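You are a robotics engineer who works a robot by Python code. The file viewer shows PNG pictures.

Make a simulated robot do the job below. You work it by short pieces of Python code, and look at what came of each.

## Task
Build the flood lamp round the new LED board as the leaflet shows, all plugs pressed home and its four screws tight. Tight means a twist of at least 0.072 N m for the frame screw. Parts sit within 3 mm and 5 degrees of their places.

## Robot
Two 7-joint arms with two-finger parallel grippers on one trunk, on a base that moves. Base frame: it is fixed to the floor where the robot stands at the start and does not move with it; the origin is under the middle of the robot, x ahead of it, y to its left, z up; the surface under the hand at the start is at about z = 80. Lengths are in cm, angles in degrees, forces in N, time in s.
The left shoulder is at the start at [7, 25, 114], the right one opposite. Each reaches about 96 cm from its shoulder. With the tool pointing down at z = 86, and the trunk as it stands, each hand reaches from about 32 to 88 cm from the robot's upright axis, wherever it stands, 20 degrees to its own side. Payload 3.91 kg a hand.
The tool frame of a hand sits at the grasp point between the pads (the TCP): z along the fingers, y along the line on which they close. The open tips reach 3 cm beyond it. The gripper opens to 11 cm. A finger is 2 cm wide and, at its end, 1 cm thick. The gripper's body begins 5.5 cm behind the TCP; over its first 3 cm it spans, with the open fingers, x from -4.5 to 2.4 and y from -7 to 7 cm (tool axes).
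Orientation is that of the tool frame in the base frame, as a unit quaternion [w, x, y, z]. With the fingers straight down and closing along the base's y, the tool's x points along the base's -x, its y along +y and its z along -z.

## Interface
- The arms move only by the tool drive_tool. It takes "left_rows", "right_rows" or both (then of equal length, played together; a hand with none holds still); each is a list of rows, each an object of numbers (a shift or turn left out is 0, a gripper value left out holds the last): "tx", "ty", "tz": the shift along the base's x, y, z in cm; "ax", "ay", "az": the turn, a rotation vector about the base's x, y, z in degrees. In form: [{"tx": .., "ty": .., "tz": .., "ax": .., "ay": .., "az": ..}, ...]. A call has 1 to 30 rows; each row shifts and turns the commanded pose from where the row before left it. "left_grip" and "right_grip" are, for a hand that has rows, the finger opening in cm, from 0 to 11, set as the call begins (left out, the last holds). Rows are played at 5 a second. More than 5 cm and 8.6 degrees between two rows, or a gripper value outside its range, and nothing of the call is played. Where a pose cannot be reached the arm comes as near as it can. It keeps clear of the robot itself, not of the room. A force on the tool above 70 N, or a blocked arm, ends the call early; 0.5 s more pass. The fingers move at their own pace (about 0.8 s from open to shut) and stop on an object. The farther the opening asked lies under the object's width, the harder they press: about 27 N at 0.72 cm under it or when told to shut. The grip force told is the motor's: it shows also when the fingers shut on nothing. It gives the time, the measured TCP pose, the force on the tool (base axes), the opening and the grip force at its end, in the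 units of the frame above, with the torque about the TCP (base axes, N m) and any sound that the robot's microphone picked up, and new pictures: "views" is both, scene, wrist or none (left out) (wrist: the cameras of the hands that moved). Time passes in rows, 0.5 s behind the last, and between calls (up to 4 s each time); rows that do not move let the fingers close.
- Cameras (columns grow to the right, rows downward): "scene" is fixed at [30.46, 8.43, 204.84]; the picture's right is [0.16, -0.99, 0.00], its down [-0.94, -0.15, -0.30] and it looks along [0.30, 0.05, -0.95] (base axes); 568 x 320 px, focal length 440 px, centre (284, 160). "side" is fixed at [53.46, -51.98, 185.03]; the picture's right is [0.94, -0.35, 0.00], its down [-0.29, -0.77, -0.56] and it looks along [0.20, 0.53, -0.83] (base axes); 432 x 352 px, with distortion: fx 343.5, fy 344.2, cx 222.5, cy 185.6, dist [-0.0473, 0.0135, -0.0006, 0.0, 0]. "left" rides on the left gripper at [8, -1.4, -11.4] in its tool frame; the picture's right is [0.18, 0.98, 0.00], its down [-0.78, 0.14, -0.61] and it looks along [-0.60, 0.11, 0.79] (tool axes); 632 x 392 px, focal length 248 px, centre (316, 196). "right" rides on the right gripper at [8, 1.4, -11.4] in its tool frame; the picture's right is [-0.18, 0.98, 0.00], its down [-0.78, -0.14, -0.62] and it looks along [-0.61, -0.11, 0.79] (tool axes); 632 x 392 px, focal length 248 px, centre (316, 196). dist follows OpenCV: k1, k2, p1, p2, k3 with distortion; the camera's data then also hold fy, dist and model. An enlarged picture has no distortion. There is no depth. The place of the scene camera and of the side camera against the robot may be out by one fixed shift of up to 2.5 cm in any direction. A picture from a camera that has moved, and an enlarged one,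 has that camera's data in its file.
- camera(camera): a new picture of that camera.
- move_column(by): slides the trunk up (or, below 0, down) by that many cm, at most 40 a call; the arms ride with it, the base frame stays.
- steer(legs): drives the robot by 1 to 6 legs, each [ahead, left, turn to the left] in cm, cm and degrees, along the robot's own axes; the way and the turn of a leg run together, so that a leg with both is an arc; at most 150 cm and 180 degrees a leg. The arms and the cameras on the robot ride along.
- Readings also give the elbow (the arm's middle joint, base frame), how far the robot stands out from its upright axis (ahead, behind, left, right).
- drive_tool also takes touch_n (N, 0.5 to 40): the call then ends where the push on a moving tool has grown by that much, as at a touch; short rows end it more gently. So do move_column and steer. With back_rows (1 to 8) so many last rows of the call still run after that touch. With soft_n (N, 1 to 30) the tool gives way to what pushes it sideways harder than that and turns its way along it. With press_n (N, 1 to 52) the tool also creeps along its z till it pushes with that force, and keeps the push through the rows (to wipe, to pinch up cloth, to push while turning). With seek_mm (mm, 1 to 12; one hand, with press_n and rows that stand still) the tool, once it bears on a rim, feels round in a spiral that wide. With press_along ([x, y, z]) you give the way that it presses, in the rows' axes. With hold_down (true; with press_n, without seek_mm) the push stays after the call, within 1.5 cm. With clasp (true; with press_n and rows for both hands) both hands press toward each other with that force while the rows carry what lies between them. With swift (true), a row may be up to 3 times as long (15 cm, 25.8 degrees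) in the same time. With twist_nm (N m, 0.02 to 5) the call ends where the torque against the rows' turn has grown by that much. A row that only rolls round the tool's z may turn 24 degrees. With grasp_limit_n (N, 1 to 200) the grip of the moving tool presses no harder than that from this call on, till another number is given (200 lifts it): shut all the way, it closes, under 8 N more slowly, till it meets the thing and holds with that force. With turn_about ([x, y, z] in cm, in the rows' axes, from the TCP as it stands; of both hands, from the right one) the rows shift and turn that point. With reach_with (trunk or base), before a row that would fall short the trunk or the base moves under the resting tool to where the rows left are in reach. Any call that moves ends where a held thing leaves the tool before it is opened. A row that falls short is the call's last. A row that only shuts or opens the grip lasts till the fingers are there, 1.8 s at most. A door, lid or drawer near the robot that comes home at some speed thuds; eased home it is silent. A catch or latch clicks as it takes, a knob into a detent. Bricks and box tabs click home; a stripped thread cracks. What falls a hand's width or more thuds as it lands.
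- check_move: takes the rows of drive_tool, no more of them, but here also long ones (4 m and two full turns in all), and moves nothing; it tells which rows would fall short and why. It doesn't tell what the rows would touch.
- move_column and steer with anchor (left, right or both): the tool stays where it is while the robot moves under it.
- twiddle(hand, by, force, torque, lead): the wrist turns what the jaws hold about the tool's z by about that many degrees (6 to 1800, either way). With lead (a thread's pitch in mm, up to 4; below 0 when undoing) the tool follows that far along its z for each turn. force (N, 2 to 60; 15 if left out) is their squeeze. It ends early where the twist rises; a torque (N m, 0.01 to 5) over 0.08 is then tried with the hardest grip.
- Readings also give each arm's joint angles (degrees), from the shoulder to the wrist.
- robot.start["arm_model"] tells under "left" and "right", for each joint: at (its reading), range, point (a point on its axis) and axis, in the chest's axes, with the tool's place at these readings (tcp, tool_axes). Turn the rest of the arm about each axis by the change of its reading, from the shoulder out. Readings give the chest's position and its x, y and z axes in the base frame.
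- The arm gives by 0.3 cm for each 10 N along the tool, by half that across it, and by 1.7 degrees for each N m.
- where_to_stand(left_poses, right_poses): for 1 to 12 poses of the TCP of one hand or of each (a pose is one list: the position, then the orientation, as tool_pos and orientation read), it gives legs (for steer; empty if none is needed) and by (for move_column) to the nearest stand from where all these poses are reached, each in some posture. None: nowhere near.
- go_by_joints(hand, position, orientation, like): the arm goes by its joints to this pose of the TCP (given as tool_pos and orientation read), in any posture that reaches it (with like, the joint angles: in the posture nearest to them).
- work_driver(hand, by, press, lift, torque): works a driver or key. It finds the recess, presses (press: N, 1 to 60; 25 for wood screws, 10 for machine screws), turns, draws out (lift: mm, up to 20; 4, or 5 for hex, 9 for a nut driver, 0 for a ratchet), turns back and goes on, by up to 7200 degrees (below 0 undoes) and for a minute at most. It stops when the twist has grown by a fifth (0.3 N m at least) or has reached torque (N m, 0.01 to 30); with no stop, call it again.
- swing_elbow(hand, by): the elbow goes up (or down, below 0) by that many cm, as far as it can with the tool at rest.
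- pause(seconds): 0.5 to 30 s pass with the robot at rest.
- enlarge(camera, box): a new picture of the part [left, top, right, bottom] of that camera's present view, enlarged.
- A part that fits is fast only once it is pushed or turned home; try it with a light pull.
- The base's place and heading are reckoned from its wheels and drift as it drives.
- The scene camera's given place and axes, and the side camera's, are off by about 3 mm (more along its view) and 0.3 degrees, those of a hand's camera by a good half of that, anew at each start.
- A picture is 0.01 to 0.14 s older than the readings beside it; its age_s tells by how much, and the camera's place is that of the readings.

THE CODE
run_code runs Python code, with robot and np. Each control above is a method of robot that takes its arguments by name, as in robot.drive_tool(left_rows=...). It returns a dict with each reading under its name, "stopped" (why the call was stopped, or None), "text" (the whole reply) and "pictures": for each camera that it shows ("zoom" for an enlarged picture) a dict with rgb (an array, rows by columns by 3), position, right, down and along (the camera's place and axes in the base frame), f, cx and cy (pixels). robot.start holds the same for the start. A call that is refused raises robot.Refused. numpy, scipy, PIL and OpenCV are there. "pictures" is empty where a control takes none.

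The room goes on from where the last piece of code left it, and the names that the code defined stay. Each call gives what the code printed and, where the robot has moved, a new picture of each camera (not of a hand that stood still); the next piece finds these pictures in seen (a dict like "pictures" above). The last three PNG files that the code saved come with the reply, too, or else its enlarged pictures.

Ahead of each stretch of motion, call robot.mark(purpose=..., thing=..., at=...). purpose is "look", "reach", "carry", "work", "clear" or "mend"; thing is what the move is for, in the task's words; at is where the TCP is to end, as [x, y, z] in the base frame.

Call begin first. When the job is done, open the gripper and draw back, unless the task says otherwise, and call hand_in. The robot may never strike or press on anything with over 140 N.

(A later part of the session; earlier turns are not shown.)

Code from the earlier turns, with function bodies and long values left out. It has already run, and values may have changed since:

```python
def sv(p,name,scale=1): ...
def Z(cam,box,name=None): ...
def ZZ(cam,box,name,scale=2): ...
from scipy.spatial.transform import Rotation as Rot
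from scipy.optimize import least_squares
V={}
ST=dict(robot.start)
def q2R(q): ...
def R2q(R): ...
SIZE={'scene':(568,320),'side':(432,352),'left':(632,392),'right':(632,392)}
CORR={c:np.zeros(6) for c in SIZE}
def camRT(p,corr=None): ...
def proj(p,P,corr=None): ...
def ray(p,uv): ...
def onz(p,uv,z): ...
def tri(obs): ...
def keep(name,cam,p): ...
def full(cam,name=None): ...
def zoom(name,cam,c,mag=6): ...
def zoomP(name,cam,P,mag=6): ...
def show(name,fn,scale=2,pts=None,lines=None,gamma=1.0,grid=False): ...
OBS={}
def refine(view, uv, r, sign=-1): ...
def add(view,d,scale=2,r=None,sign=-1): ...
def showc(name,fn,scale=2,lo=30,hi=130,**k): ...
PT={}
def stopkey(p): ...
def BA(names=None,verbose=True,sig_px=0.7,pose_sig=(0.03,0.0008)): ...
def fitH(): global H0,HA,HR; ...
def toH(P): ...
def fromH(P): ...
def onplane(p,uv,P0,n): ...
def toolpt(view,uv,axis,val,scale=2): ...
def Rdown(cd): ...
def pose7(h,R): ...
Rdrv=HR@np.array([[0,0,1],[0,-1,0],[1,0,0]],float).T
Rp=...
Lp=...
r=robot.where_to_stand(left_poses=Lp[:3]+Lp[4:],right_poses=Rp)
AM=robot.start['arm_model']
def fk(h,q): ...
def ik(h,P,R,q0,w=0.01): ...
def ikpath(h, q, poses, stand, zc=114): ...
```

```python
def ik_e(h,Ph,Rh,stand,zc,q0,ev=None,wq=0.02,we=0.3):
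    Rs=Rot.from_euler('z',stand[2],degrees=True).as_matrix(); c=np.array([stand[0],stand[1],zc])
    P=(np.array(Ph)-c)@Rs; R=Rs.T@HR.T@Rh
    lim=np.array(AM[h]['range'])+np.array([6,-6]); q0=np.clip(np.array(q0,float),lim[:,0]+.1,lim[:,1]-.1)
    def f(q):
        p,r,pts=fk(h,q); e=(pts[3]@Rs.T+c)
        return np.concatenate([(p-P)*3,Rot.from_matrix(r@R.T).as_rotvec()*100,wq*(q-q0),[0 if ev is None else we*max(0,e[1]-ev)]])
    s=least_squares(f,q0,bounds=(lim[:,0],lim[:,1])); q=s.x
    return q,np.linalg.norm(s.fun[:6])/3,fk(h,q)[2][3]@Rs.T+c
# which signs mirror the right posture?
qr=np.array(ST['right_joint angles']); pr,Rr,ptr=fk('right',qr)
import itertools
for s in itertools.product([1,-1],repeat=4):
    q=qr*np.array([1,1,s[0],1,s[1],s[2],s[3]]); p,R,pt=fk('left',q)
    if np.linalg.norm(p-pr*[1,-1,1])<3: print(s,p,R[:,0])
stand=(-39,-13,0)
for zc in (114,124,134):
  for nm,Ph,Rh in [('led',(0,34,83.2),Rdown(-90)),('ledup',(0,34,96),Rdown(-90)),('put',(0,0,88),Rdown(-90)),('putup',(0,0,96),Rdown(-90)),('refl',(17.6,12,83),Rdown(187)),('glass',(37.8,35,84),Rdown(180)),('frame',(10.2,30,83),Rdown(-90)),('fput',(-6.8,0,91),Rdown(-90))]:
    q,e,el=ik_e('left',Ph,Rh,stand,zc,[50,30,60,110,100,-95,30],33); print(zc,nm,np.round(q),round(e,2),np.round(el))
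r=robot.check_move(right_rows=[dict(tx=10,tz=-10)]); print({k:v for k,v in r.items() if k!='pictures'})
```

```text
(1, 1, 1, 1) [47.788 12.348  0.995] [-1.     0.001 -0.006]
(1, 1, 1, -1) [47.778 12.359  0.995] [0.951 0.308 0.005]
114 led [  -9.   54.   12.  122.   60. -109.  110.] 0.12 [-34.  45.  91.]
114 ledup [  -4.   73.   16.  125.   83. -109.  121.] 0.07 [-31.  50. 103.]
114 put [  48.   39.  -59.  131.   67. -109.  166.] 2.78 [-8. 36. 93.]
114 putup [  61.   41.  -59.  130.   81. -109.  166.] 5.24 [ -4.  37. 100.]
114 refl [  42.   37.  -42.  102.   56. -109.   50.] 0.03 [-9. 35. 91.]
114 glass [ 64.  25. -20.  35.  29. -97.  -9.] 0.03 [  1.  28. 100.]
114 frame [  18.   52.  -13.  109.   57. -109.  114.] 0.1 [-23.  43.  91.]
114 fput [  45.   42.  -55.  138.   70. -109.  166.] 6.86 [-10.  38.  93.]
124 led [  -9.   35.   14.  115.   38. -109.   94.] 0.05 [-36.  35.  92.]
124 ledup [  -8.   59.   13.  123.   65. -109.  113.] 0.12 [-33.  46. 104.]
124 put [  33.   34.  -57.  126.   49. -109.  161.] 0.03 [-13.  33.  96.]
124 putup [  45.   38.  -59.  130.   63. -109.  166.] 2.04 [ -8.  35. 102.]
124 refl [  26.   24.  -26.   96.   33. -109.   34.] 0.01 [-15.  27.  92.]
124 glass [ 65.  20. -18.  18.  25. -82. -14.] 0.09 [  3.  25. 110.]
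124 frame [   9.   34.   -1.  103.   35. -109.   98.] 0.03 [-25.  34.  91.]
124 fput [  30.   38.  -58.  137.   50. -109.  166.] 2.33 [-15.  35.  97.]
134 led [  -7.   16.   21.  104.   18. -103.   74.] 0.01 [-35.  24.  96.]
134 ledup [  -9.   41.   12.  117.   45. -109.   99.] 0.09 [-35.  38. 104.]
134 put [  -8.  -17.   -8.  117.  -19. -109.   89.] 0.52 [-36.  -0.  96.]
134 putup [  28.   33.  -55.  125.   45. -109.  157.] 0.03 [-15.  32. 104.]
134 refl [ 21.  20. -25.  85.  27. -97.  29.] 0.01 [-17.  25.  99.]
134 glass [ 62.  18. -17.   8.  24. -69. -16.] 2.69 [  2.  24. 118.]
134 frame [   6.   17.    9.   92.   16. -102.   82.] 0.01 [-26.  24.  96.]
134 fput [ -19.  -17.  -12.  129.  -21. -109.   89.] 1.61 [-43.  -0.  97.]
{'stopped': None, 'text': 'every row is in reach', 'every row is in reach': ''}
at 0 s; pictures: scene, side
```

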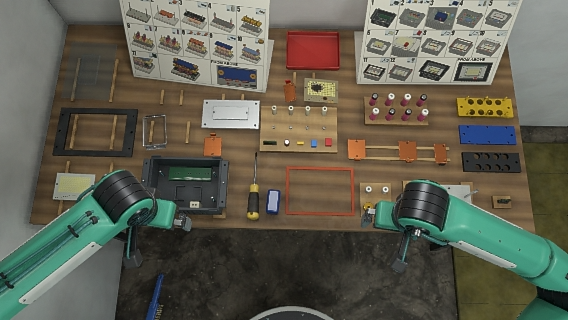

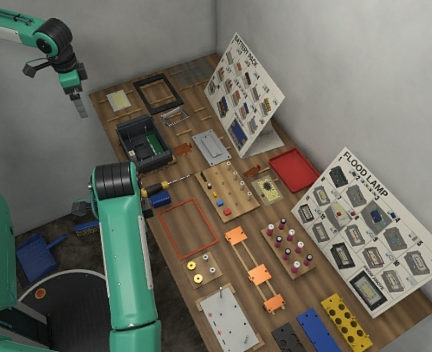

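```python
tests=[('led',(0,34,83.2),Rdown(-90)),('ledup',(0,34,96),Rdown(-90)),('put',(0,0,88),Rdown(-90)),('putup',(0,0,96),Rdown(-90)),('refl',(17.6,12,83),Rdown(187)),('glass',(37.8,35,84),Rdown(180)),('frame',(10.2,30,83),Rdown(-90)),('fput',(-6.8,0,91),Rdown(-90))]
for stand in [(-39,-13,0),(-42,-18,-7.8)]:
  for nm,Ph,Rh in tests:
    q,e,el=ik_e('left',Ph,Rh,stand,114,[120,30,-120,110,-90,60,-30],33); print(stand,nm,np.round(q),round(e,2),np.round(el))
```

```text
(-39, -13, 0) led [ 110.   90. -130.  122. -101.   73.  -56.] 0.02 [-30.  52. 113.]
(-39, -13, 0) ledup [ 122.   93. -119.  125.  -90.   93.  -58.] 0.01 [-32.  52. 113.]
(-39, -13, 0) put [ 112.   32. -127.  132.  -92.   59.    4.] 0.01 [  0.  32. 126.]
(-39, -13, 0) putup [ 123.   34. -123.  133.  -78.   63.   -2.] 0.0 [ -3.  33. 132.]
(-39, -13, 0) refl [ 112.   36. -141.  102.  -77.   51. -119.] 0.02 [ -1.  34. 125.]
(-39, -13, 0) glass [  83.   41.  -97.   51.  -90.   77. -166.] 3.91 [ -1.  37. 110.]
(-39, -13, 0) frame [ 115.   67. -141.  109.  -90.   61.  -52.] 0.1 [-16.  48. 120.]
(-39, -13, 0) fput [ 117.   29. -127.  138.  -87.   58.   10.] 2.59 [  0.  30. 129.]
(-42, -18, -7.8) led [ 135.  112. -141.  116. -108.   89.  -71.] 0.07 [-36.  44. 103.]
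(-42, -18, -7.8) ledup [ 143.  111. -128.  119.  -99.  109.  -70.] 0.03 [-34.  44. 103.]
(-42, -18, -7.8) put [ 116.   51. -134.  135.  -95.   62.   -4.] 0.01 [ -4.  32. 124.]
(-42, -18, -7.8) putup [ 130.   52. -134.  136.  -80.   66.   -9.] 0.01 [ -7.  33. 130.]
(-42, -18, -7.8) refl [ 113.   53. -141.  102.  -82.   56. -125.] 0.02 [ -5.  34. 122.]
(-42, -18, -7.8) glass [  84.   53.  -98.   53.  -90.   74. -166.] 6.49 [ -3.  33. 111.]
(-42, -18, -7.8) frame [ 120.   84. -141.  105.  -93.   69.  -62.] 0.06 [-21.  44. 116.]
(-42, -18, -7.8) fput [ 123.   47. -138.  138.  -86.   60.   -3.] 4.57 [ -4.  30. 129.]
at 0 s; pictures: none, as the robot has not moved
```

```python
stand=(-46.5,-30,-HA)
q=np.array([55,55,-55,110,80,-95,70.])
for nm,Ph,Rh in [('relayup',(14,-36,95),Rdown(180)),('relay',(14,-36,85),Rdown(180)),('put',(4.2,-5,86),Rdown(180)),('fuse',(14,-32,85),Rdown(90)),('put',(4.2,3,86),Rdown(90)),('bat',(-3,-24.5,84),Rdown(180)),('put',(-1.6,0,85),Rdown(90)),('sp',(24,-39,87),Rdown(90)),('put',(-3.6,-7.6,86),Rdown(90)),('putup',(-3.6,7.6,96),Rdown(90)),('led',(0,34,83),Rdown(-90)),('put',(0,0,88),Rdown(-90)),('gask',(7,-38,83),Rdown(90)),('scr',(5.2,10.9,92),Rdown(180)),('work',(-5.2,-10.9,106),Rdown(180))]:
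    q,e,el=ik_e('left',Ph,Rh,stand,114,q); print(nm,np.round(q),round(e,2),np.round(el))

# ---- stands: W (first base frame) <- reported frame
STANDS=[np.zeros(3)]; SI=0
def standRT(i,x=None):
    a=STANDS[i] if x is None else x; R=Rot.from_euler('z',a[2]).as_matrix(); c=np.array([56.,40,0]); return R,c-R@c+np.array([a[0],a[1],0])
def camRT(p,corr=None,raw=False):
    R=np.array([p['right'],p['down'],p['along']],float).T
    U,_,Wt=np.linalg.svd(R); R=U@Wt
    t=np.array(p['position'],float)
    if raw: return R,t
    c=CORR[p['cam']] if corr is None else corr
    t=t+R@c[:3]; R=R@Rot.from_rotvec(c[3:6]).as_matrix()
    if 'adj' in p and corr is None:
        a=p['adj']; t=t+a[:3]; R=Rot.from_rotvec(a[3:6]).as_matrix()@R
    if p['cam'] in('left','right'):
        Rs,ts=standRT(p.get('si',0)); t=Rs@t+ts; R=Rs@R
    return R,t
def keep(name,cam,p):
    p=dict(p); p['cam']=cam; p['rgb']=np.asarray(p['rgb']).astype('uint8'); p['si']=SI
    if cam in('left','right'):
        p['tp']=np.array(ST[cam+'_tool_pos']); p['tR']=q2R(ST[cam+'_orientation']); p['gw']=ST[cam+'_grip_width']
    V[name]=p; return p
def cur(h='left'):
    Rs,ts=standRT(SI); return Rs@np.array(ST[h+'_tool_pos'])+ts, Rs@q2R(ST[h+'_orientation'])
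def toB(P): 
    Rs,ts=standRT(SI); return Rs.T@(np.asarray(P)-ts)
def rep(h='left'):
    P,R=cur(h); Rh=HR.T@R; Fm=HR.T@np.array(ST[h+'_wrist_force'])
    print(f"t={ST['clock']} {h} H",toH(P),'cd %.2f'%np.degrees(np.arctan2(Rh[1,0],Rh[0,0])),'lean(u,v)',np.degrees(Rh[:2,2]).round(2),'w',ST[h+'_grip_width'],'gf',ST[h+'_grasp_force'],'F',Fm.round(1),'M',(HR.T@np.array(ST[h+'_moment'])).round(2),'\n   q',ST[h+'_joint angles'],'elbow',toH(ST[h+'_elbow']).round(0),'stopped:',ST['stopped'])
KNOWN=set(robot.start.keys())
def upd(r,h='left'):
    ST.update({k:v for k,v in r.items() if k not in('pictures',)})
    ex={k:v for k,v in r.items() if k not in KNOWN}
    if ex: print('  extra:',ex)
    rep(h); return r
def mkrows(h,wps,step=3.0,astep=7.0,blend=3.0,nmin=2,ease=True,start=None):
    P0,R0=cur(h) if start is None else start
    Ps=[P0]+[np.asarray(w[0],float) for w in wps]; Rs_=[R0]
    for w in wps: Rs_.append(Rs_[-1] if w[1] is None else w[1])
    # dense path, corners rounded
    D=[];
    def seg(i,a): return Ps[i]+(Ps[i+1]-Ps[i])*a, i+a
    n=len(wps); L=[np.linalg.norm(Ps[i+1]-Ps[i])+1e-6 for i in range(n)]
    bl=blend if np.ndim(blend) else [blend]*n
    cut=[0]+[min(bl[i],0.5*L[i],0.5*L[i+1]) for i in range(n-1)]+[0]
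    for i in range(n):
        a0,a1=cut[i]/L[i],1-cut[i+1]/L[i]
        for a in np.linspace(a0,a1,30): D.append(np.append(*seg(i,a)))
        if i<n-1:
            A=np.append(*seg(i,a1)); B=np.append(Ps[i+1],i+1); C=np.append(*seg(i+1,cut[i+1]/L[i+1]))
            for a in np.linspace(0,1,20)[1:-1]: D.append((1-a)**2*A+2*a*(1-a)*B+a*a*C)
    D=np.array(D)
    def Rat(s):
        i=min(int(s),n-1); return Rot.from_rotvec(Rot.from_matrix(Rs_[i+1]@Rs_[i].T).as_rotvec()*(s-i)).as_matrix()@Rs_[i]
    RR=[Rat(s) for s in D[:,3]]
    c=[0]
    for k in range(1,len(D)): c.append(c[-1]+max(np.linalg.norm(D[k,:3]-D[k-1,:3])/step,np.degrees(Rot.from_matrix(RR[k]@RR[k-1].T).magnitude())/astep)+1e-9)
    c=np.array(c); N=max(nmin,int(np.ceil(c[-1]))+(2 if ease else 0))
    assert N<=30,N
    w=np.ones(N)
    if ease and N>=4: w[0]=.5; w[-1]=.3; w[-2]=.7
    s=np.concatenate([[0],np.cumsum(w)/w.sum()])*c[-1]
    Pp=np.stack([np.interp(s,c,D[:,j]) for j in range(4)],1); Rb=standRT(SI)[0]; rows=[]
    for k in range(N):
        d=Rb.T@(Pp[k+1,:3]-Pp[k,:3]); a=Rb.T@np.degrees(Rot.from_matrix(Rat(Pp[k+1,3])@Rat(Pp[k,3]).T).as_rotvec())
        rows.append(dict(tx=float(d[0]),ty=float(d[1]),tz=float(d[2]),ax=float(a[0]),ay=float(a[1]),az=float(a[2])))
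    return rows
def mark(purpose,thing,P): robot.mark(purpose=purpose,thing=thing,at=[round(float(a),2) for a in toB(P)])
def go(wps,h='left',grip=None,mk=None,check=True,step=3.0,astep=7.0,blend=3.0,nmin=2,ease=True,**kw):
    wps=[(fromH(w[0]),w[1]) for w in wps]
    rows=mkrows(h,wps,step,astep,blend,nmin,ease)
    if check:
        c=robot.check_move(**{h+'_rows':rows})
        if 'every row is in reach' not in c['text']: print('CHECK:',c['text']); return None
    if mk: mark(mk[0],mk[1],wps[-1][0])
    a={h+'_rows':rows}
    if grip is not None: a[h+'_grip']=float(grip)
    return upd(robot.drive_tool(**a,**kw),h)
def grip(w,h='left',n=1,**kw): return upd(robot.drive_tool(**{h+'_rows':[dict(tx=0)]*n,h+'_grip':float(w)},**kw),h)
def here(h='left'): return toH(cur(h)[0])
rep('left');rep('right')
print(fromH((-46.5,-30,0)))
```

```text
relayup [  74.   16.  -67.   87.   73. -107.   73.] 0.01 [  2.  -2. 104.]
relay [ 67.  16. -72.  85.  67. -99.  71.] 0.0 [ 0. -2. 99.]
put [ 58.  64. -68. 121.  75. -91.  61.] 0.01 [-15.  26. 105.]
fuse [ 72.  23. -80.  89.  74. -92. -18.] 0.01 [  1.   3. 103.]
put [ 68.  76. -80. 119.  80. -83. -39.] 0.01 [-20.  30. 110.]
bat [  58.   37.  -74.  124.   67. -100.   89.] 0.02 [-5. 12. 97.]
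put [ 58.  77. -74. 129.  76. -83. -30.] 0.02 [-22.  31. 109.]
sp [ 77.   7. -78.  58.  74. -92. -32.] 0.02 [  3.  -9. 106.]
put [ 66.  67. -81. 133.  75. -87. -16.] 0.01 [-16.  27. 107.]
putup [ 74.  92. -73. 131.  91. -91. -43.] 0.01 [-30.  33. 114.]
led [ 65.  98. -87.  94.  92. -68.  93.] 0.02 [-34.  34. 116.]
put [ 73.  77. -83. 128.  81. -84. 149.] 0.01 [-21.  30. 111.]
gask [ 80.  17. -95.  95.  80. -83.  -4.] 0.02 [  3.  -2. 107.]
scr [ 85.  84. -90. 114.  88. -86.  38.] 0.01 [-25.  32. 114.]
work [103.  62. -84. 135. 107. -98.  82.] 0.01 [-12.  25. 119.]
t=0.0 left H [-15.055  -2.273 116.8  ] cd 172.31 lean(u,v) [ 0.11 -0.02] w 10.97 gf 0.1 F [ 0.4  1.  -0.1] M [ 0.02 -0.02 -0.01] 
   q [-6.2, 124.6, 25.3, 119.9, 127.9, -86.3, 38.5] elbow [-42.  23. 137.] stopped: None
t=0.0 right H [-14.986 -50.802 114.47 ] cd 172.19 lean(u,v) [-0.11  0.02] w 10.99 gf 0.1 F [1.  0.6 0. ] M [ 0.01 -0.    0.01] 
   q [97.0, 33.7, -67.0, 110.4, -74.3, 112.7, -99.0] elbow [-27. -83. 119.] stopped: None
[14.353  3.959  0.   ]
at 0 s; pictures: none, as the robot has not moved
```

```python
q0=np.array(ST['left_joint angles']); q1,e,el=ik_e('left',(12,-35,97),Rdown(180),stand,114,[76,20,-70,87,76,-102,73]); print(q1,e,el)
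Rs=Rot.from_euler('z',stand[2],degrees=True).as_matrix(); c=np.array([stand[0],stand[1],114])
for a in np.linspace(0,1,9):
    p,R,pts=fk('left',q0+(q1-q0)*a); print(np.round(p@Rs.T+c),np.round(pts[3]@Rs.T+c),np.round(R[:,2],1))
r=go([((-28,-65,106),None)],h='right',mk=('clear','idle right hand, out of the work area'),step=4)
robot.mark(purpose='reach',thing='stand at the flood lamp housing',at=[56.1,39.7,116.8])
r=upd(robot.steer(legs=[[14.5,4.0,0]])); print(r['text'])
print({a:b for a,b in r['pictures']['scene'].items() if a!='rgb'})
```

```text
[  77.162   18.488  -70.137   91.94    78.094 -105.805   77.495] 0.0008961083715527097 [  2.354  -0.556 106.313]
[ -1.  -0. 117.] [-28.  25. 137.] [ 0.  0. -1.]
[  0.   7. 115.] [-31.  30. 129.] [ 0.1 -0.1 -1. ]
[  2.  11. 110.] [-31.  33. 120.] [ 0.1 -0.3 -1. ]
[  5.  10. 104.] [-28.  33. 111.] [ 0.1 -0.4 -0.9]
[ 8.  5. 98.] [-22.  30. 104.] [ 0.  -0.4 -0.9]
[11. -4. 95.] [-15.  25. 100.] [-0.1 -0.4 -0.9]
[ 13. -14.  94.] [-8. 17. 99.] [-0.1 -0.4 -0.9]
[ 13. -25.  95.] [ -2.   9. 101.] [-0.1 -0.2 -1. ]
[ 12. -35.  97.] [  2.  -1. 106.] [-0. -0. -1.]
  extra: {"right joints allow a turn about the tool's z of": [280.0, -60.0]}
t=2.7 right H [-28.016 -65.156 106.21 ] cd 172.19 lean(u,v) [-0.11  0.02] w 10.99 gf 0.1 F [1.  0.7 0. ] M [-0.01  0.   -0.01] 
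   q [103.5, 69.0, -81.8, 136.4, -71.5, 100.6, -110.6] elbow [-47. -96. 118.] stopped: None
t=4.7 left H [ -0.791  -0.272 116.84 ] cd 172.31 lean(u,v) [0. 0.] w 10.97 gf 0.1 F [-0.5 -0.7  0.5] M [-0.02  0.02  0.02] 
   q [-6.3, 124.8, 25.4, 119.6, 128.1, -86.4, 38.3] elbow [-28.  25. 137.] stopped: None
clock: 4.7
left_tool_pos: [55.6, 39.62, 116.84]
left_orientation: [0.0, -0.001, 1.0, 0.0]
left_wrist_force: [-0.4, -0.8, 0.5]
left_moment: [-0.02, 0.02, 0.02]
left_grip_width: 10.97
left_grasp_force: 0.1
left_joint angles: [-6.3, 124.8, 25.4, 119.6, 128.1, -86.4, 38.3]
left_elbow: [25.49, 61.16, 137.24]
right_tool_pos: [51.4, -24.45, 106.17]
right_orientation: [-0.001, 0.0, 1.0, -0.001]
right_wrist_force: [-0.3, -0.6, 1.3]
right_moment: [0.0, -0.02, -0.02]
right_grip_width: 10.99
right_grasp_force: 0.1
right_joint angles: [103.5, 69.0, -81.8, 136.4, -71.4, 100.6, -110.5]
right_elbow: [36.94, -57.59, 117.7]
trunk travel left (down, up): [-57.3, 36.7]
robot x, y, heading: [13.99, 3.59, 0.1]
stands out: [47.1, 29.0, 66.2, 68.7]
chest position: [14.29, 3.91, 113.69]
chest axes: [[1.0, 0.0006, -0.002], [-0.0006, 1.0, 0.0], [0.002, 0.0, 1.0]]
{'position': array([ 30.46,   8.43, 204.84]), 'right': array([ 0.157, -0.988,  0.   ]), 'down': array([-0.942, -0.149, -0.299]), 'along': array([ 0.296,  0.047, -0.954]), 'f': 439.6, 'cx': 284.0, 'cy': 160.0, 'age_s': 0.034}
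at 5 s; pictures: scene, right, left, side
```

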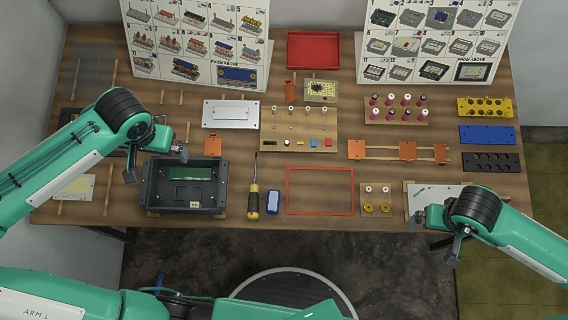

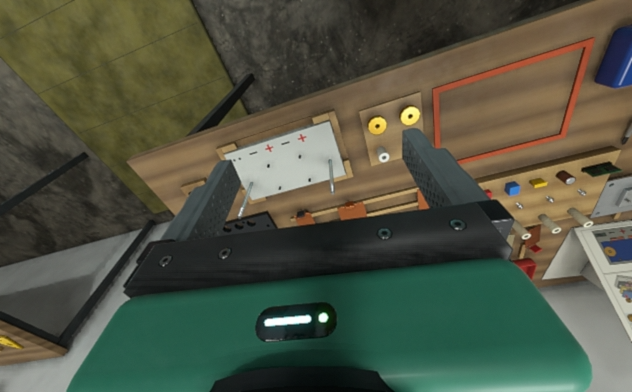

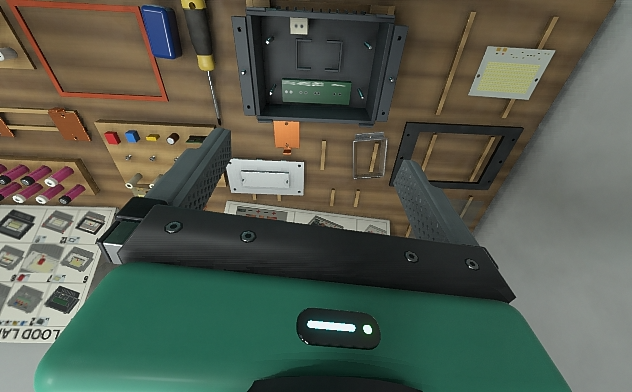

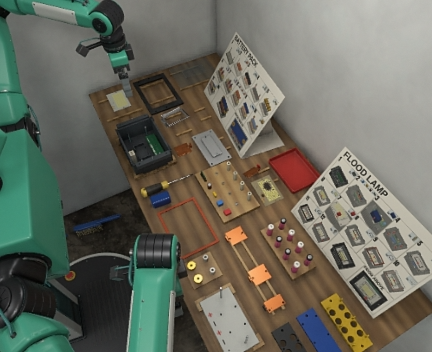

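```python
STANDS.append(np.zeros(3)); SI=1
from scipy.sparse import lil_matrix
def stopkey(p): return (p['cam'],p.get('si',0) if p['cam'] in('left','right') else 0,tuple(np.round(p['position'],2)),tuple(np.round(p['along'],3)))
LAST={}
def BA(verbose=True,sig_px=0.6,pose_sig=(0.03,0.001),skip=(),extra=None):
    names=[k for k,o in OBS.items() if len({stopkey(V[v]) for v in o})>=2 and k not in skip]
    cams=list(SIZE); hand=('left','right')
    views=sorted({v for k in names for v in OBS[k]})
    stops=sorted({stopkey(V[v]) for v in views if V[v]['cam'] in hand}); si={s:i for i,s in enumerate(stops)}
    P0=np.array([PT[k] if k in PT else tri(list(OBS[k].items()))[0] for k in names])
    ov=[];op=[];uv=[]
    for i,k in enumerate(names):
        for v,u in OBS[k].items(): ov.append(views.index(v));op.append(i);uv.append(u)
    ov=np.array(ov);op=np.array(op);uv=np.array(uv)
    R0=np.array([camRT(V[v],raw=True)[0] for v in views]); t0=np.array([camRT(V[v],raw=True)[1] for v in views])
    ci=np.array([cams.index(V[v]['cam']) for v in views]); ish=np.array([V[v]['cam'] in hand for v in views])
    sidx=np.array([si.get(stopkey(V[v]),0) for v in views]); stn=np.array([V[v].get('si',0) if V[v]['cam'] in hand else 0 for v in views])
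    K=np.array([[V[v]['f'],V[v]['cx'],V[v]['cy']] for v in views])
    sg=np.array([sig_px*max(1,V[v]['f']/np.linalg.norm(P0[p]-t0[j])/60) for j,p,v in zip(ov,op,[views[j] for j in ov])])
    nS=len(STANDS); o1=27; o2=o1+3*nS; o3=o2+6*len(stops); cc=np.array([56.,40,0])
    Rf={c:camRT(V[c+'0'],raw=True)[0] for c in('scene','side')}
    def cam_all(x):
        C=x[:24].reshape(4,6)[ci]; T=x[o1:o2].reshape(-1,3)[stn]*ish[:,None]; S=x[o2:o3].reshape(-1,6)[sidx]*ish[:,None]
        t=t0+np.einsum('nij,nj->ni',R0,C[:,:3])+S[:,:3]; R=Rot.from_rotvec(S[:,3:]).as_matrix()@R0@Rot.from_rotvec(C[:,3:]).as_matrix()
        Rs=Rot.from_rotvec(np.c_[np.zeros((len(T),2)),T[:,2]]).as_matrix()
        return Rs@R,np.einsum('nij,nj->ni',Rs,t-cc)+cc+np.c_[T[:,:2],np.zeros(len(T))]
    def robs(x):
        R,t=cam_all(x); P=x[o3:].reshape(-1,3)
        X=np.einsum('ni,nij->nj',P[op]-t[ov],R[ov]); return ((K[ov,:1]*X[:,:2]/X[:,2:]+K[ov,1:]-uv)/sg[:,None])
    def rpri(x):
        C=x[:24].reshape(4,6); sh=x[24:27]; out=[]
        for i,c in enumerate(cams):
            if c in hand: out+= [C[i,:3]/0.12,C[i,3:]/0.002]
            else: out+=[(C[i,:3]-Rf[c].T@sh)/np.array([.25,.25,.5]),C[i,3:]/0.004]
        T=x[o1:o2].reshape(-1,3); S=x[o2:o3].reshape(-1,6)
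        out+=[sh/1.2,T[0]/1e-4,(T[1:]/np.array([1,1,.02])).ravel(),S[:,:3].ravel()/pose_sig[0],S[:,3:].ravel()/pose_sig[1]]
        if EXTRA: out+=[f(C) for f in EXTRA]
        return np.concatenate(out)
    x=np.concatenate([np.concatenate([CORR[c] for c in cams]),np.zeros(3),np.concatenate(STANDS),np.zeros(6*len(stops)),P0.ravel()])
    n=len(x); m=len(ov)
    for it in range(12):
        r=robs(x); w=(1+(r**2).sum(1)/4)**-0.25 if it<6 else (1+(r**2).sum(1)/6)**-0.5
        J=np.zeros((m,2,n)); h=1e-6; ar=np.arange(m)
        for j in range(o2):
            y=x.copy(); y[j]+=h; J[:,:,j]=(robs(y)-r)/h
        for j in range(6):
            y=x.copy(); y[o2+j:o3:6]+=h; J[ar,:,o2+6*sidx[ov]+j]=(robs(y)-r)/h
        for j in range(3):
            y=x.copy(); y[o3+j::3]+=h; J[ar,:,o3+3*op+j]=(robs(y)-r)/h
        rp=rpri(x); Jp=np.zeros((len(rp),n))
        for j in range(o3):
            y=x.copy(); y[j]+=h; Jp[:,j]=(rpri(y)-rp)/h
        A=np.vstack([(J*w[:,None,None]).reshape(2*m,n),Jp]); b=np.concatenate([(r*w[:,None]).ravel(),rp])
        N=A.T@A+1e-6*np.eye(n); x=x-np.linalg.solve(N,A.T@b)
    for i,c in enumerate(cams): CORR[c]=x[6*i:6*i+6].copy()
    for i in range(nS): STANDS[i]=x[o1+3*i:o1+3*i+3].copy()
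    S=x[o2:o3].reshape(-1,6)
    for v,p in V.items():
        if p['cam'] in hand and stopkey(p) in si: p['adj']=S[si[stopkey(p)]].copy()
    for k,P in zip(names,x[o3:].reshape(-1,3)): PT[k]=P
    fitH(); r=robs(x); sd=np.sqrt(np.diag(np.linalg.inv(N))); LAST.update(stops=stops,S=S,sd=sd)
    if verbose:
        print('left',CORR['left'][:3],np.degrees(CORR['left'][3:]),'sd',sd[12:15],np.degrees(sd[15:18]))
        print('stand',STANDS[SI][:2],np.degrees(STANDS[SI][2]),'rms %.2f'%np.sqrt(np.mean(r**2)),'H',H0,'%.2f'%HA,'zs %.3f'%np.mean([PT[k][2] for k in('sFL','sFR','sNL','sNR')]))
        print('last stop adj',[ (S[si[stopkey(V[v])]][:3],np.degrees(S[si[stopkey(V[v])]][3:])) for v in list(V)[::-1] if V[v]['cam']=='left' and stopkey(V[v]) in si][0])
        print('bad',[(names[op[i]],views[ov[i]],r[i].round(1).tolist()) for i in range(m) if np.linalg.norm(r[i])>4.5])
EXTRA=[]
zoomP('L1h','left',fromH((0,0,85)),3.6); zoomP('L1k','left',fromH((17,-31,82)),5); zoomP('L1p','left',fromH((20,-3,81)),3.6)
show('L1h','a.png',gamma=.7,pts=[PT[k] for k in ('sFL','sFR','sNL','sNR','ch1','re2','so1')]);show('L1k','b.png');show('L1p','c.png')
```

```text
at 5 s; pictures: a.png, b.png, c.png
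```

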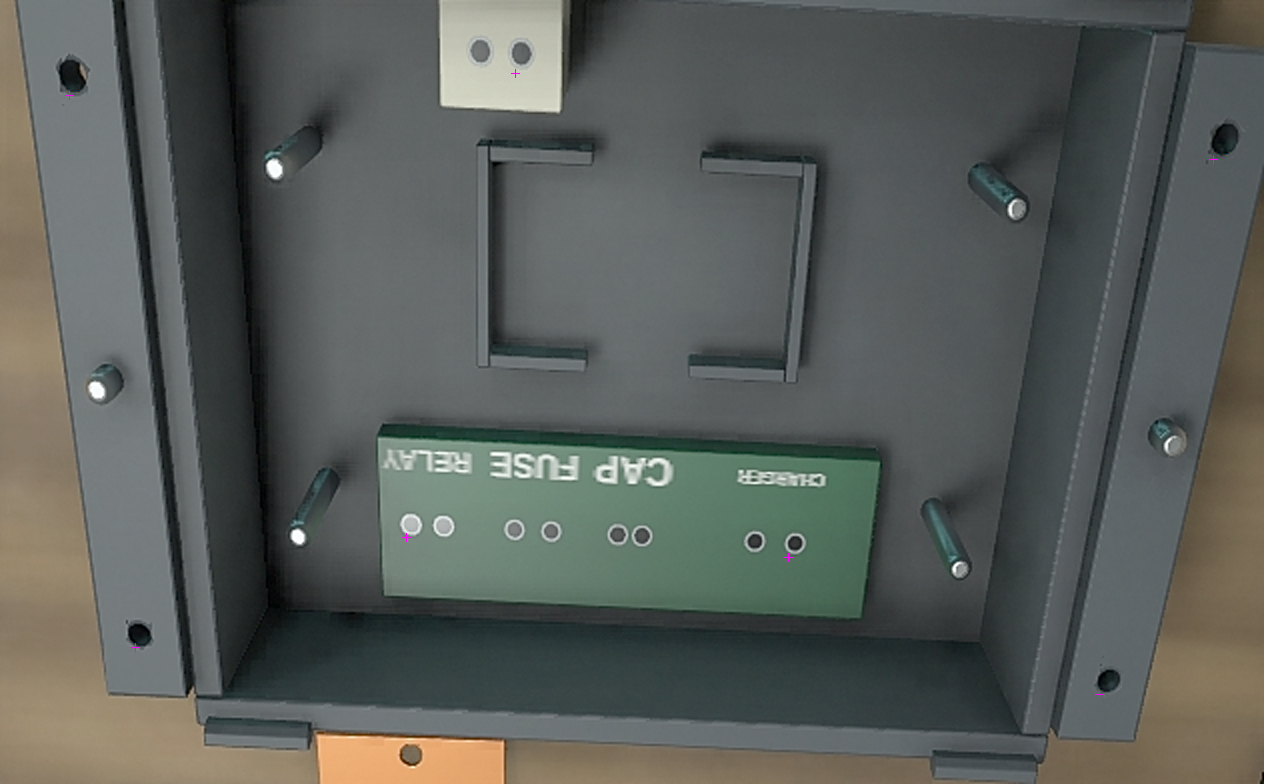

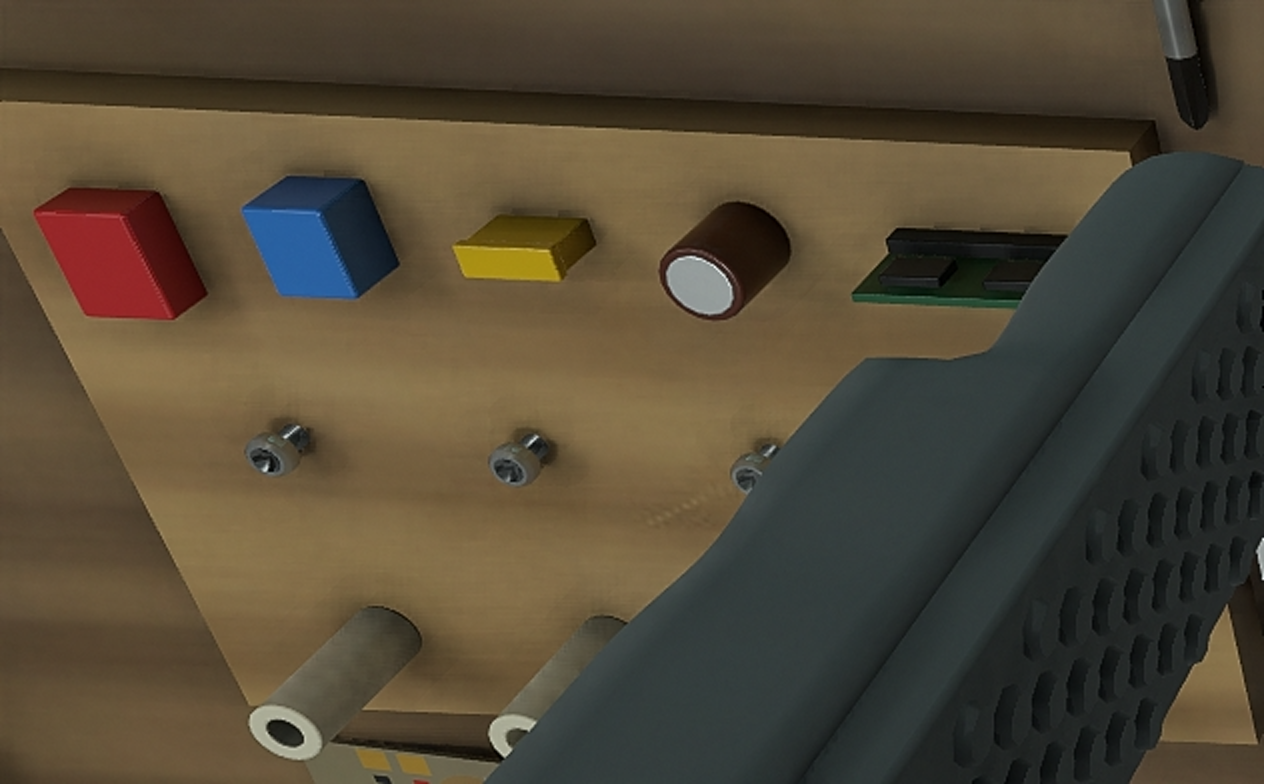

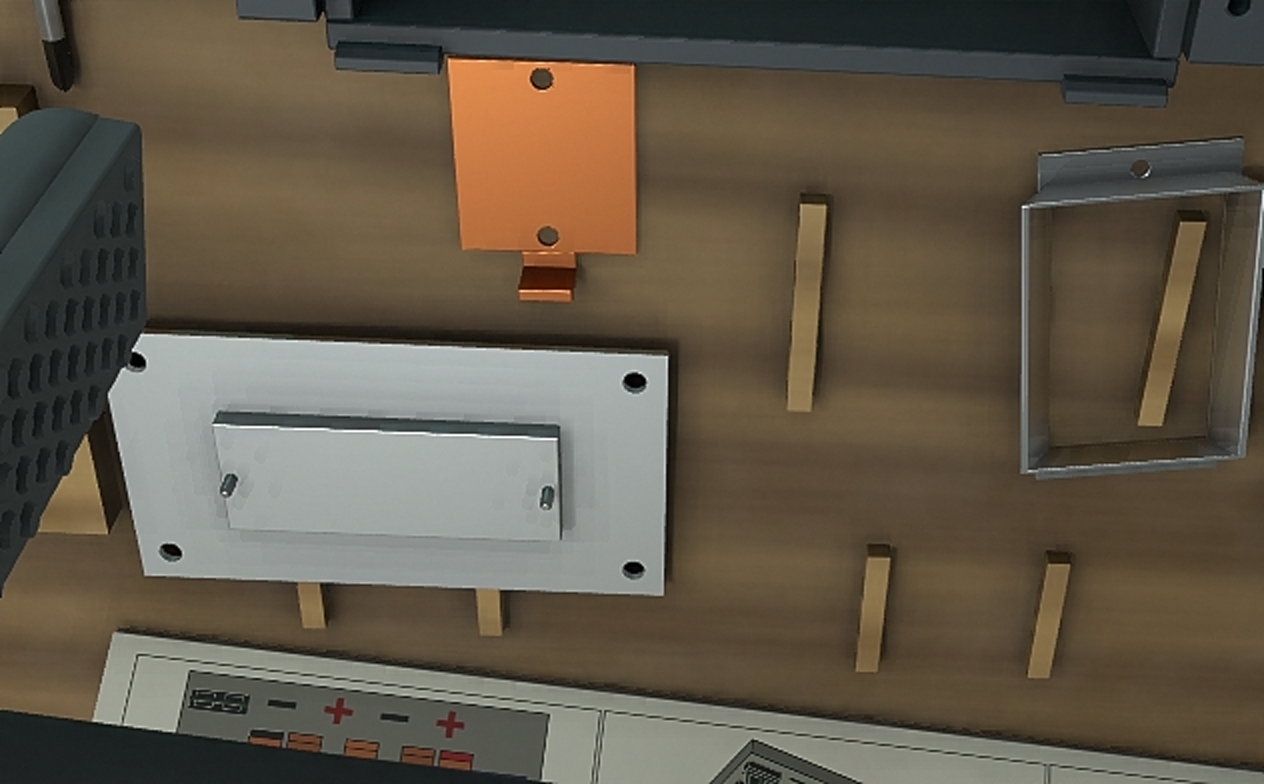

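```python
from scipy.ndimage import map_coordinates, gaussian_filter
from scipy.optimize import minimize
def circ(view,uv,z,r,search=0.05,n=None):
    # centre of a level circle of radius about r at height z, by edge strength; returns pixel of centre, radius, score
    p=V[view]
    if '_g' not in p:
        g=gaussian_filter(np.sqrt(p['rgb'].astype(float)+4),(0.7,0.7,0)); p['_g']=[g[...,i] for i in range(3)]
    C=onz(p,uv,z); th=np.linspace(0,2*np.pi,48,endpoint=False); e=np.c_[np.cos(th),np.sin(th),0*th]
    R,t=camRT(p); px=np.linalg.norm(C-t)/p['f']
    def sc(x):
        c=C+[x[0],x[1],0]; o=[]
        for rr in (x[2]-0.9*px,x[2]+0.9*px):
            X=(c+rr*e-t)@R; u=p['f']*X[:,0]/X[:,2]+p['cx']-.5; v=p['f']*X[:,1]/X[:,2]+p['cy']-.5
            o.append(np.array([map_coordinates(g,[v,u],order=1,mode='nearest') for g in p['_g']]))
        return -np.mean(np.linalg.norm(o[0]-o[1],axis=0)**0.6)
    gs=np.linspace(-search,search,2*int(np.ceil(search/px/0.8))+1)
    best=min(((sc([a,b,rr]),a,b,rr) for a in gs for b in gs for rr in (r*.93,r,r*1.07)))
    s=minimize(lambda x: sc(x)+(10*max(0,abs(x[2]/r-1)-.15)),best[1:],method='Nelder-Mead',options=dict(xatol=1e-4,fatol=1e-4,initial_simplex=np.array(best[1:])+np.vstack([np.zeros(3),np.eye(3)*px*.5])))
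    return proj(p,C+[s.x[0],s.x[1],0]),s.x[2],-s.fun
RAD={**{k:0.2 for k in 'ch1 ch2 cap1 cap2 fu1 fu2 re1 re2 so1 so2'.split()},**{k:0.25 for k in 'sFL sFR sNL sNR'.split()},**{k:.35 for k in 'hpFL hpFR hpNL hpNR sp1 sp2 sp3 sp4'.split()},'capT':0.6,**{k:.15 for k in 'tFL tFR tNL tNR'.split()},'pL':.18,'pR':.18}
def addc(view,d,scale=2,search=0.05,vb=True):
    o=[]
    for k,uv in d.items():
        uv=proj(V[view],PT[k]) if uv is None else np.array(uv,float)/scale
        u2,r,s=circ(view,uv,PT[k][2],RAD[k],search); OBS.setdefault(k,{})[view]=u2; o.append(f"{k} d{np.linalg.norm(u2-uv):.1f} r{r:.3f} s{s:.1f}")
    if vb: print(view,'; '.join(o))
addc('L1h',dict(re2=(411,524),re1=(443,526),fu2=(514,530),fu1=(551,531),cap2=(618,534),cap1=(641,535),ch2=(755,541),ch1=(795,543),so2=(480,50),so1=(521,53),sNR=(73,75),sFR=(139,634),sNL=(1225,139),sFL=(1108,680)))
add('L1h',dict(tNR=(275,168),tFR=(298,536),tNL=(1017,208),tFL=(960,569),pR=(98,389),pL=(1175,443)))
addc('L1k',dict(capT=(699,285),sp4=(286,732)))
add('L1k',dict(kNL=(1129,151),plNR=(35,212),plNL=(125,216),plFR=(84,316),plFL=(173,320),reNR=(243,208),reNL=(319,210),reFR=(280,295),reFL=(356,298),fuNR=(453,247),fuNL=(550,250),fuFR=(464,277),fuFL=(560,281),chTR=(853,298),sc4=(265,460),sc3=(510,471)))
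addc('L1p',dict(hpNL=(635,382),hpFL=(633,569),hpFR=(171,551)))
add('L1p',dict(hcNL=(669,355),hcFL=(664,596),hcFR=(145,575),hbNL=(560,436),hbFL=(561,540),hbNR=(213,424),hbFR=(230,527),hbpL=(546,506),hbpR=(225,493),rfhN=(1141,169),rtNR=(1039,154),rtNL=(1243,138),rfNR=(1021,205),rfFR=(1021,473),rfFL=(1248,459),kFL=(108,534)))
for v in ('hS','hL','hD'):
    addc(v,{k:OBS[k][v]*2 for k in RAD if v in OBS[k] and k[0] not in 'tp'},vb=False)
BA()
print('; '.join(f"{k} {toH(PT[k])[0]:.2f},{toH(PT[k])[1]:.2f},{PT[k][2]:.2f}" for k in 'ch1 ch2 cap1 cap2 fu1 fu2 re1 re2 so1 so2 reFL reFR reNL reNR capT'.split()))
```

```text
L1h re2 d1.1 r0.225 s2.0; re1 d0.9 r0.219 s2.0; fu2 d1.1 r0.216 s2.0; fu1 d1.4 r0.204 s2.0; cap2 d0.4 r0.170 s2.8; cap1 d0.8 r0.170 s3.0; ch2 d0.3 r0.170 s3.4; ch1 d0.4 r0.170 s3.5; so2 d0.7 r0.183 s2.8; so1 d0.5 r0.185 s3.0; sNR d1.0 r0.245 s3.1; sFR d0.6 r0.258 s3.4; sNL d0.3 r0.261 s2.8; sFL d0.5 r0.259 s2.9
L1k capT d0.6 r0.614 s3.6; sp4 d0.7 r0.357 s3.8
L1p hpNL d0.6 r0.298 s4.0; hpFL d0.7 r0.298 s3.6; hpFR d0.7 r0.347 s3.5
left [-0.026 -0.022  0.034] [-0.06   0.051 -0.119] sd [0.112 0.1   0.094] [0.084 0.084 0.08 ]
stand [ 0.378 -0.097] -0.05792365037885789 rms 0.57 H [56.402 40.023  0.   ] 7.80 zs 87.885
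last stop adj (array([ 0.   , -0.   , -0.019]), array([ 0.017,  0.006, -0.   ]))
bad []
ch1 4.22,4.13,81.95; ch2 4.16,3.11,82.06; cap1 4.20,0.32,81.97; cap2 4.24,-0.28,81.88; fu1 4.19,-1.93,81.98; fu2 4.17,-2.86,82.03; re1 4.18,-4.61,82.03; re2 4.17,-5.41,82.03; so1 -5.81,-2.60,85.87; so2 -5.81,-3.40,85.86; reFL 14.92,-35.26,82.92; reFR 14.96,-36.79,82.86; reNL 13.07,-35.25,82.90; reNR 13.13,-36.77,82.82; capT 14.02,-28.00,83.56
at 5 s; pictures: none, as the robot has not moved
```

```python
for k in 'ch1 ch2 cap1 cap2 fu1 fu2 re1 re2'.split(): RAD[k]=0.165
RAD['so1']=RAD['so2']=0.18
for v in ('hS','hL','hD','L1h'):
    addc(v,{k:OBS[k][v]*2 for k in 'ch1 ch2 cap1 cap2 fu1 fu2 re1 re2 so1 so2'.split() if v in OBS[k] and not(v=='L1h' and k[:2] in('re','fu'))},vb=False)
P=fromH((14,-36,96)); R=Rdown(180); Rs_,ts_=standRT(SI)
mark('reach','relay',P)
r=upd(robot.go_by_joints(hand='left',position=[float(a) for a in toB(P)],orientation=[float(a) for a in R2q(Rs_.T@R)],like=[77,18,-70,90,78,-104,76]))
```

```text
t=10.3 left H [ 14.083 -36.024  95.92 ] cd 179.82 lean(u,v) [ 0.11 -0.12] w 10.97 gf 0.1 F [-0.1  0.1  0.5] M [-0.02  0.01  0.  ] 
   q [77.0, 16.9, -69.6, 88.6, 76.5, -105.6, 75.2] elbow [  2.  -2. 106.] stopped: None
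at 10 s; pictures: scene, left, side
```

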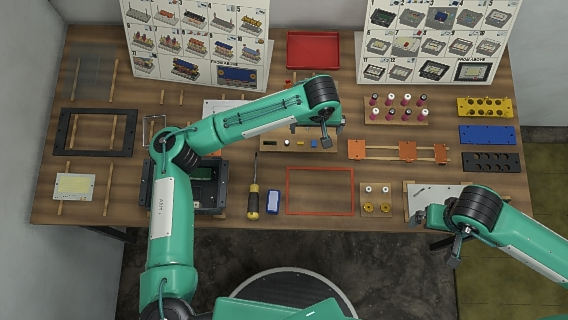

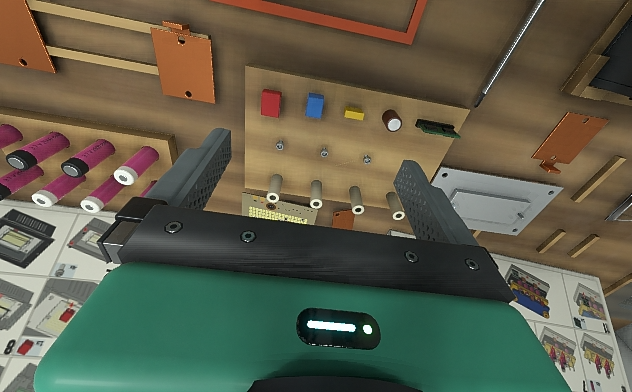

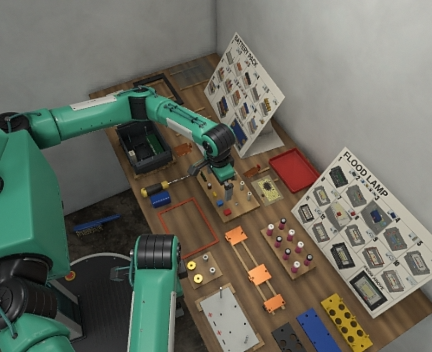

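```python
zoom('L2a','left',(312,120),5); zoom('L2b','left',(335,180),4); zoom('L2c','left',(425,125),6)
show('L2a','a.png');show('L2b','b.png');show('L2c','c.png')
zoomP('L2d','left',fromH((23.6,-10.6,81)),4)
addc('L2d',dict(hpNL=None,hpFL=None,hpNR=None),search=.2)
addc('L2b',dict(sp1=None,sp2=None,sp3=None,sp4=None),search=.2)
addc('L2c',dict(capT=None),search=.2)
zoom('L2fa','left',(205,160),6); zoom('L2fb','left',(425,185),6)
```

```text
L2d hpNL d7.5 r0.372 s2.5; hpFL d7.3 r0.368 s2.1; hpNR d5.0 r0.373 s3.2
L2b sp1 d6.5 r0.367 s3.3; sp2 d7.0 r0.365 s3.6; sp3 d7.9 r0.368 s3.2; sp4 d8.9 r0.365 s3.4
L2c capT d8.7 r0.614 s3.1
at 10 s; pictures: a.png, b.png, c.png
```

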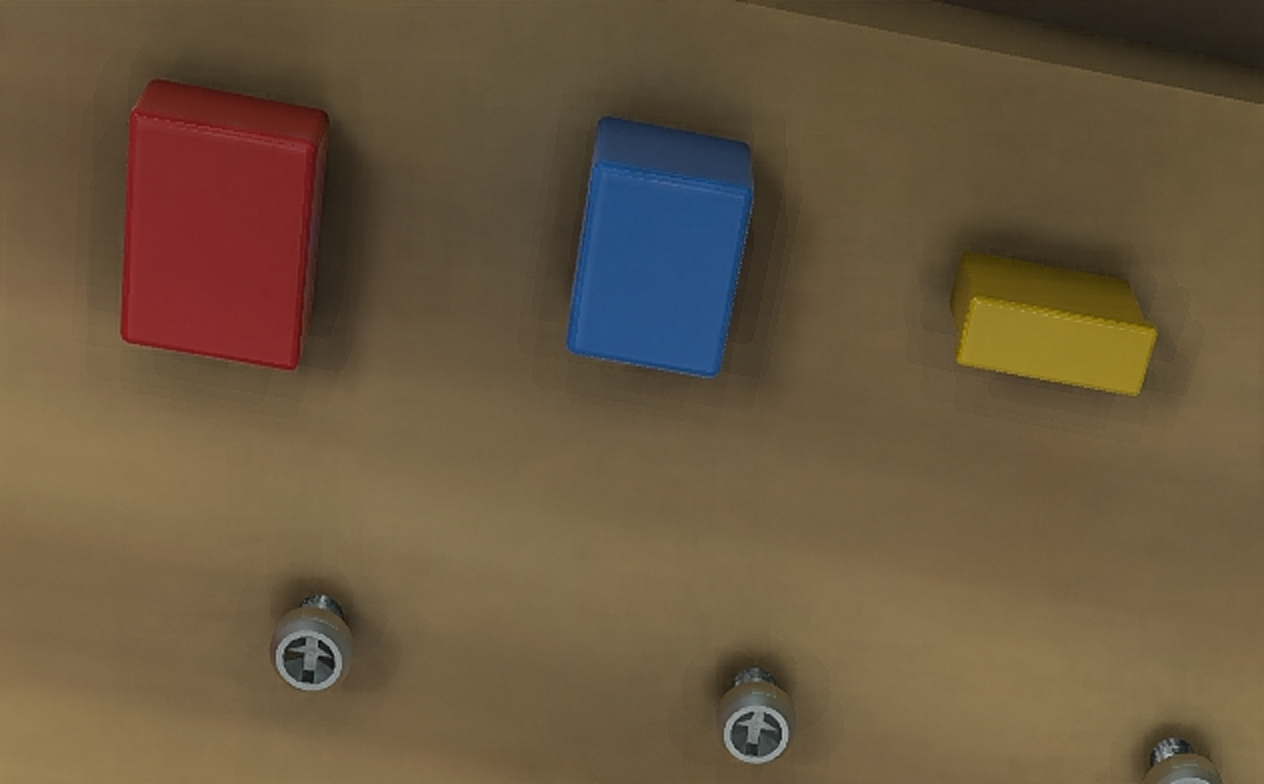

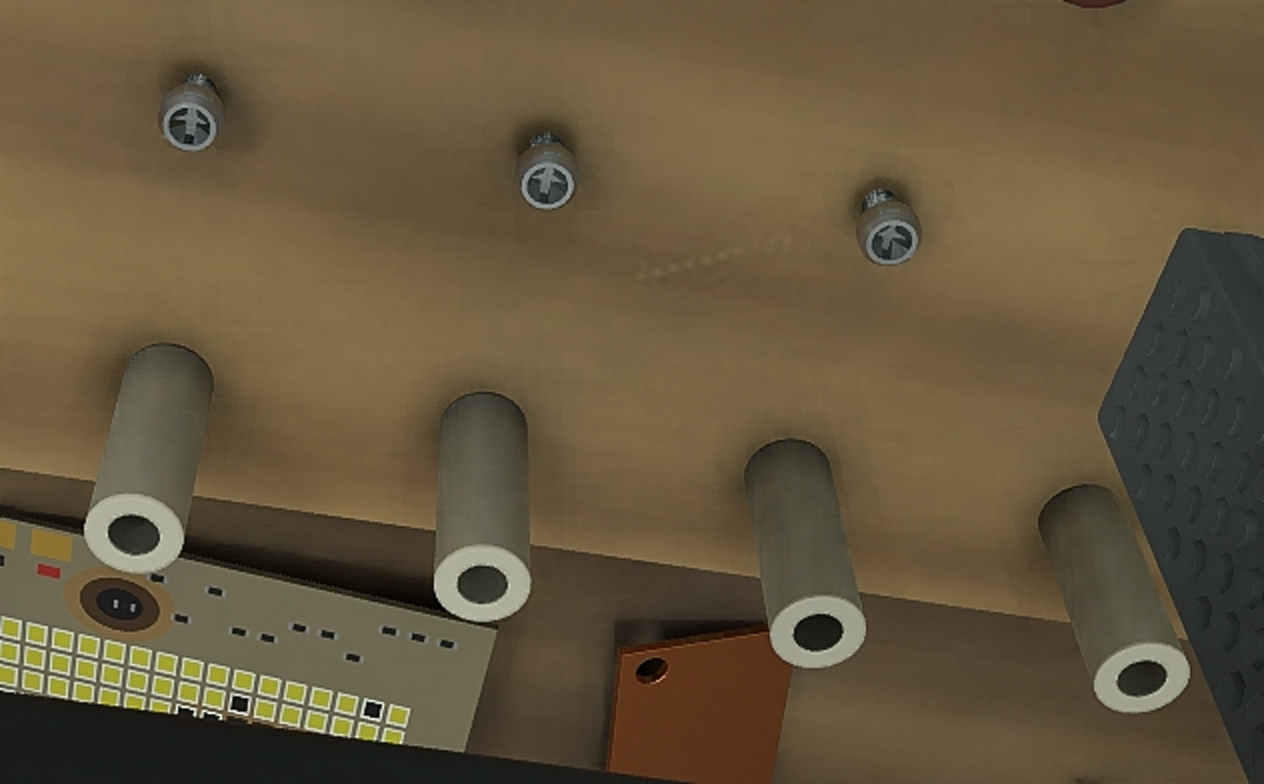

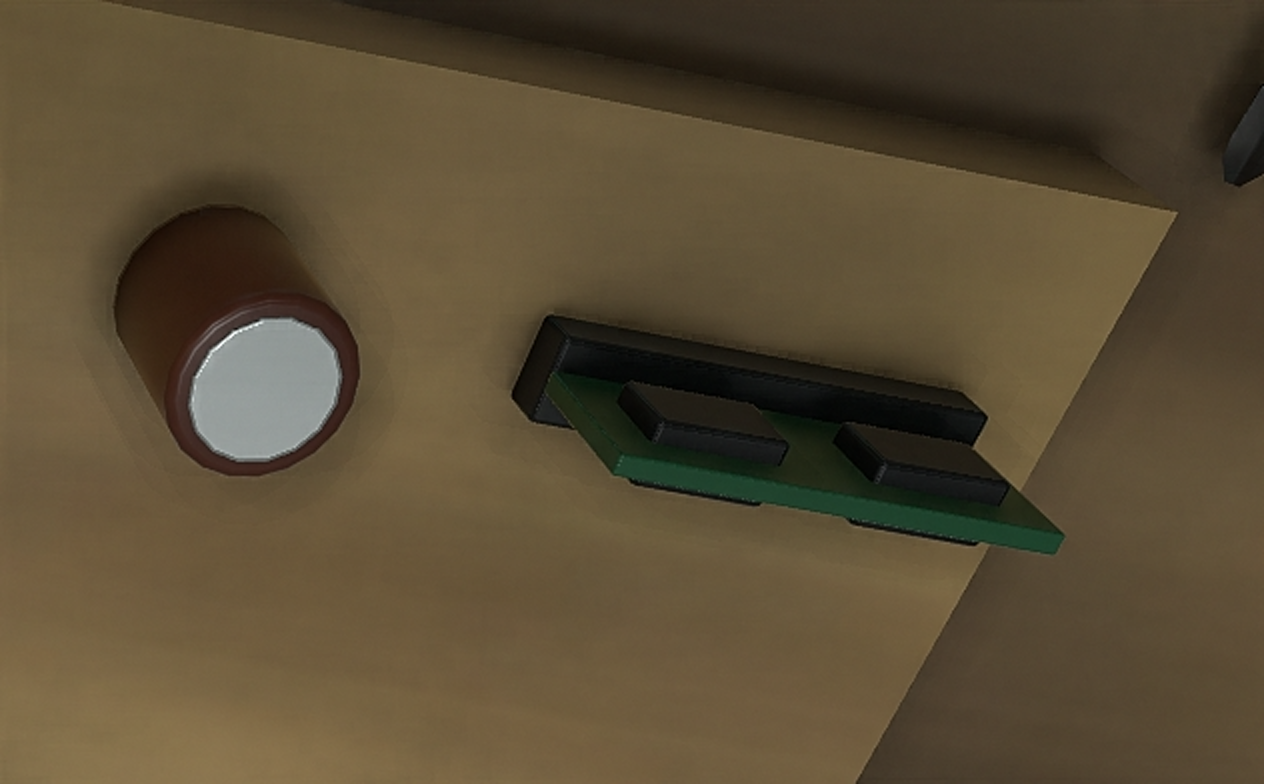

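```python
def toolP(view,X):
    p=V[view]; P=p['tp']+np.asarray(X,float)@p['tR'].T
    if 'adj' in p:
        c=np.array(p['position']); P=c+p['adj'][:3]+(P-c)@Rot.from_rotvec(p['adj'][3:]).as_matrix().T
    Rs,ts=standRT(p['si']); return P@Rs.T+ts
def finger_lines(view,w=None):
    w=V[view]['gw'] if w is None else w; L=[]
    for s in(1,-1):
        y=s*w/2
        L.append(toolP(view,[[1,y,-3],[1,y,3],[-1,y,3],[-1,y,-3]])); L.append(toolP(view,[[1,y,3],[1,y+s,3],[1,y+s,0.4]]))
    return L
show('L2fa','a.png',gamma=.6,lines=finger_lines('L2fa'));show('L2fb','b.png',gamma=.6,lines=finger_lines('L2fb'))
zoomP('D2','side',cur()[0]+[0,0,1],6); show('D2','c.png',2.5,gamma=.7,lines=finger_lines('L2fa'))
```

```text
at 10 s; pictures: a.png, b.png, c.png
```

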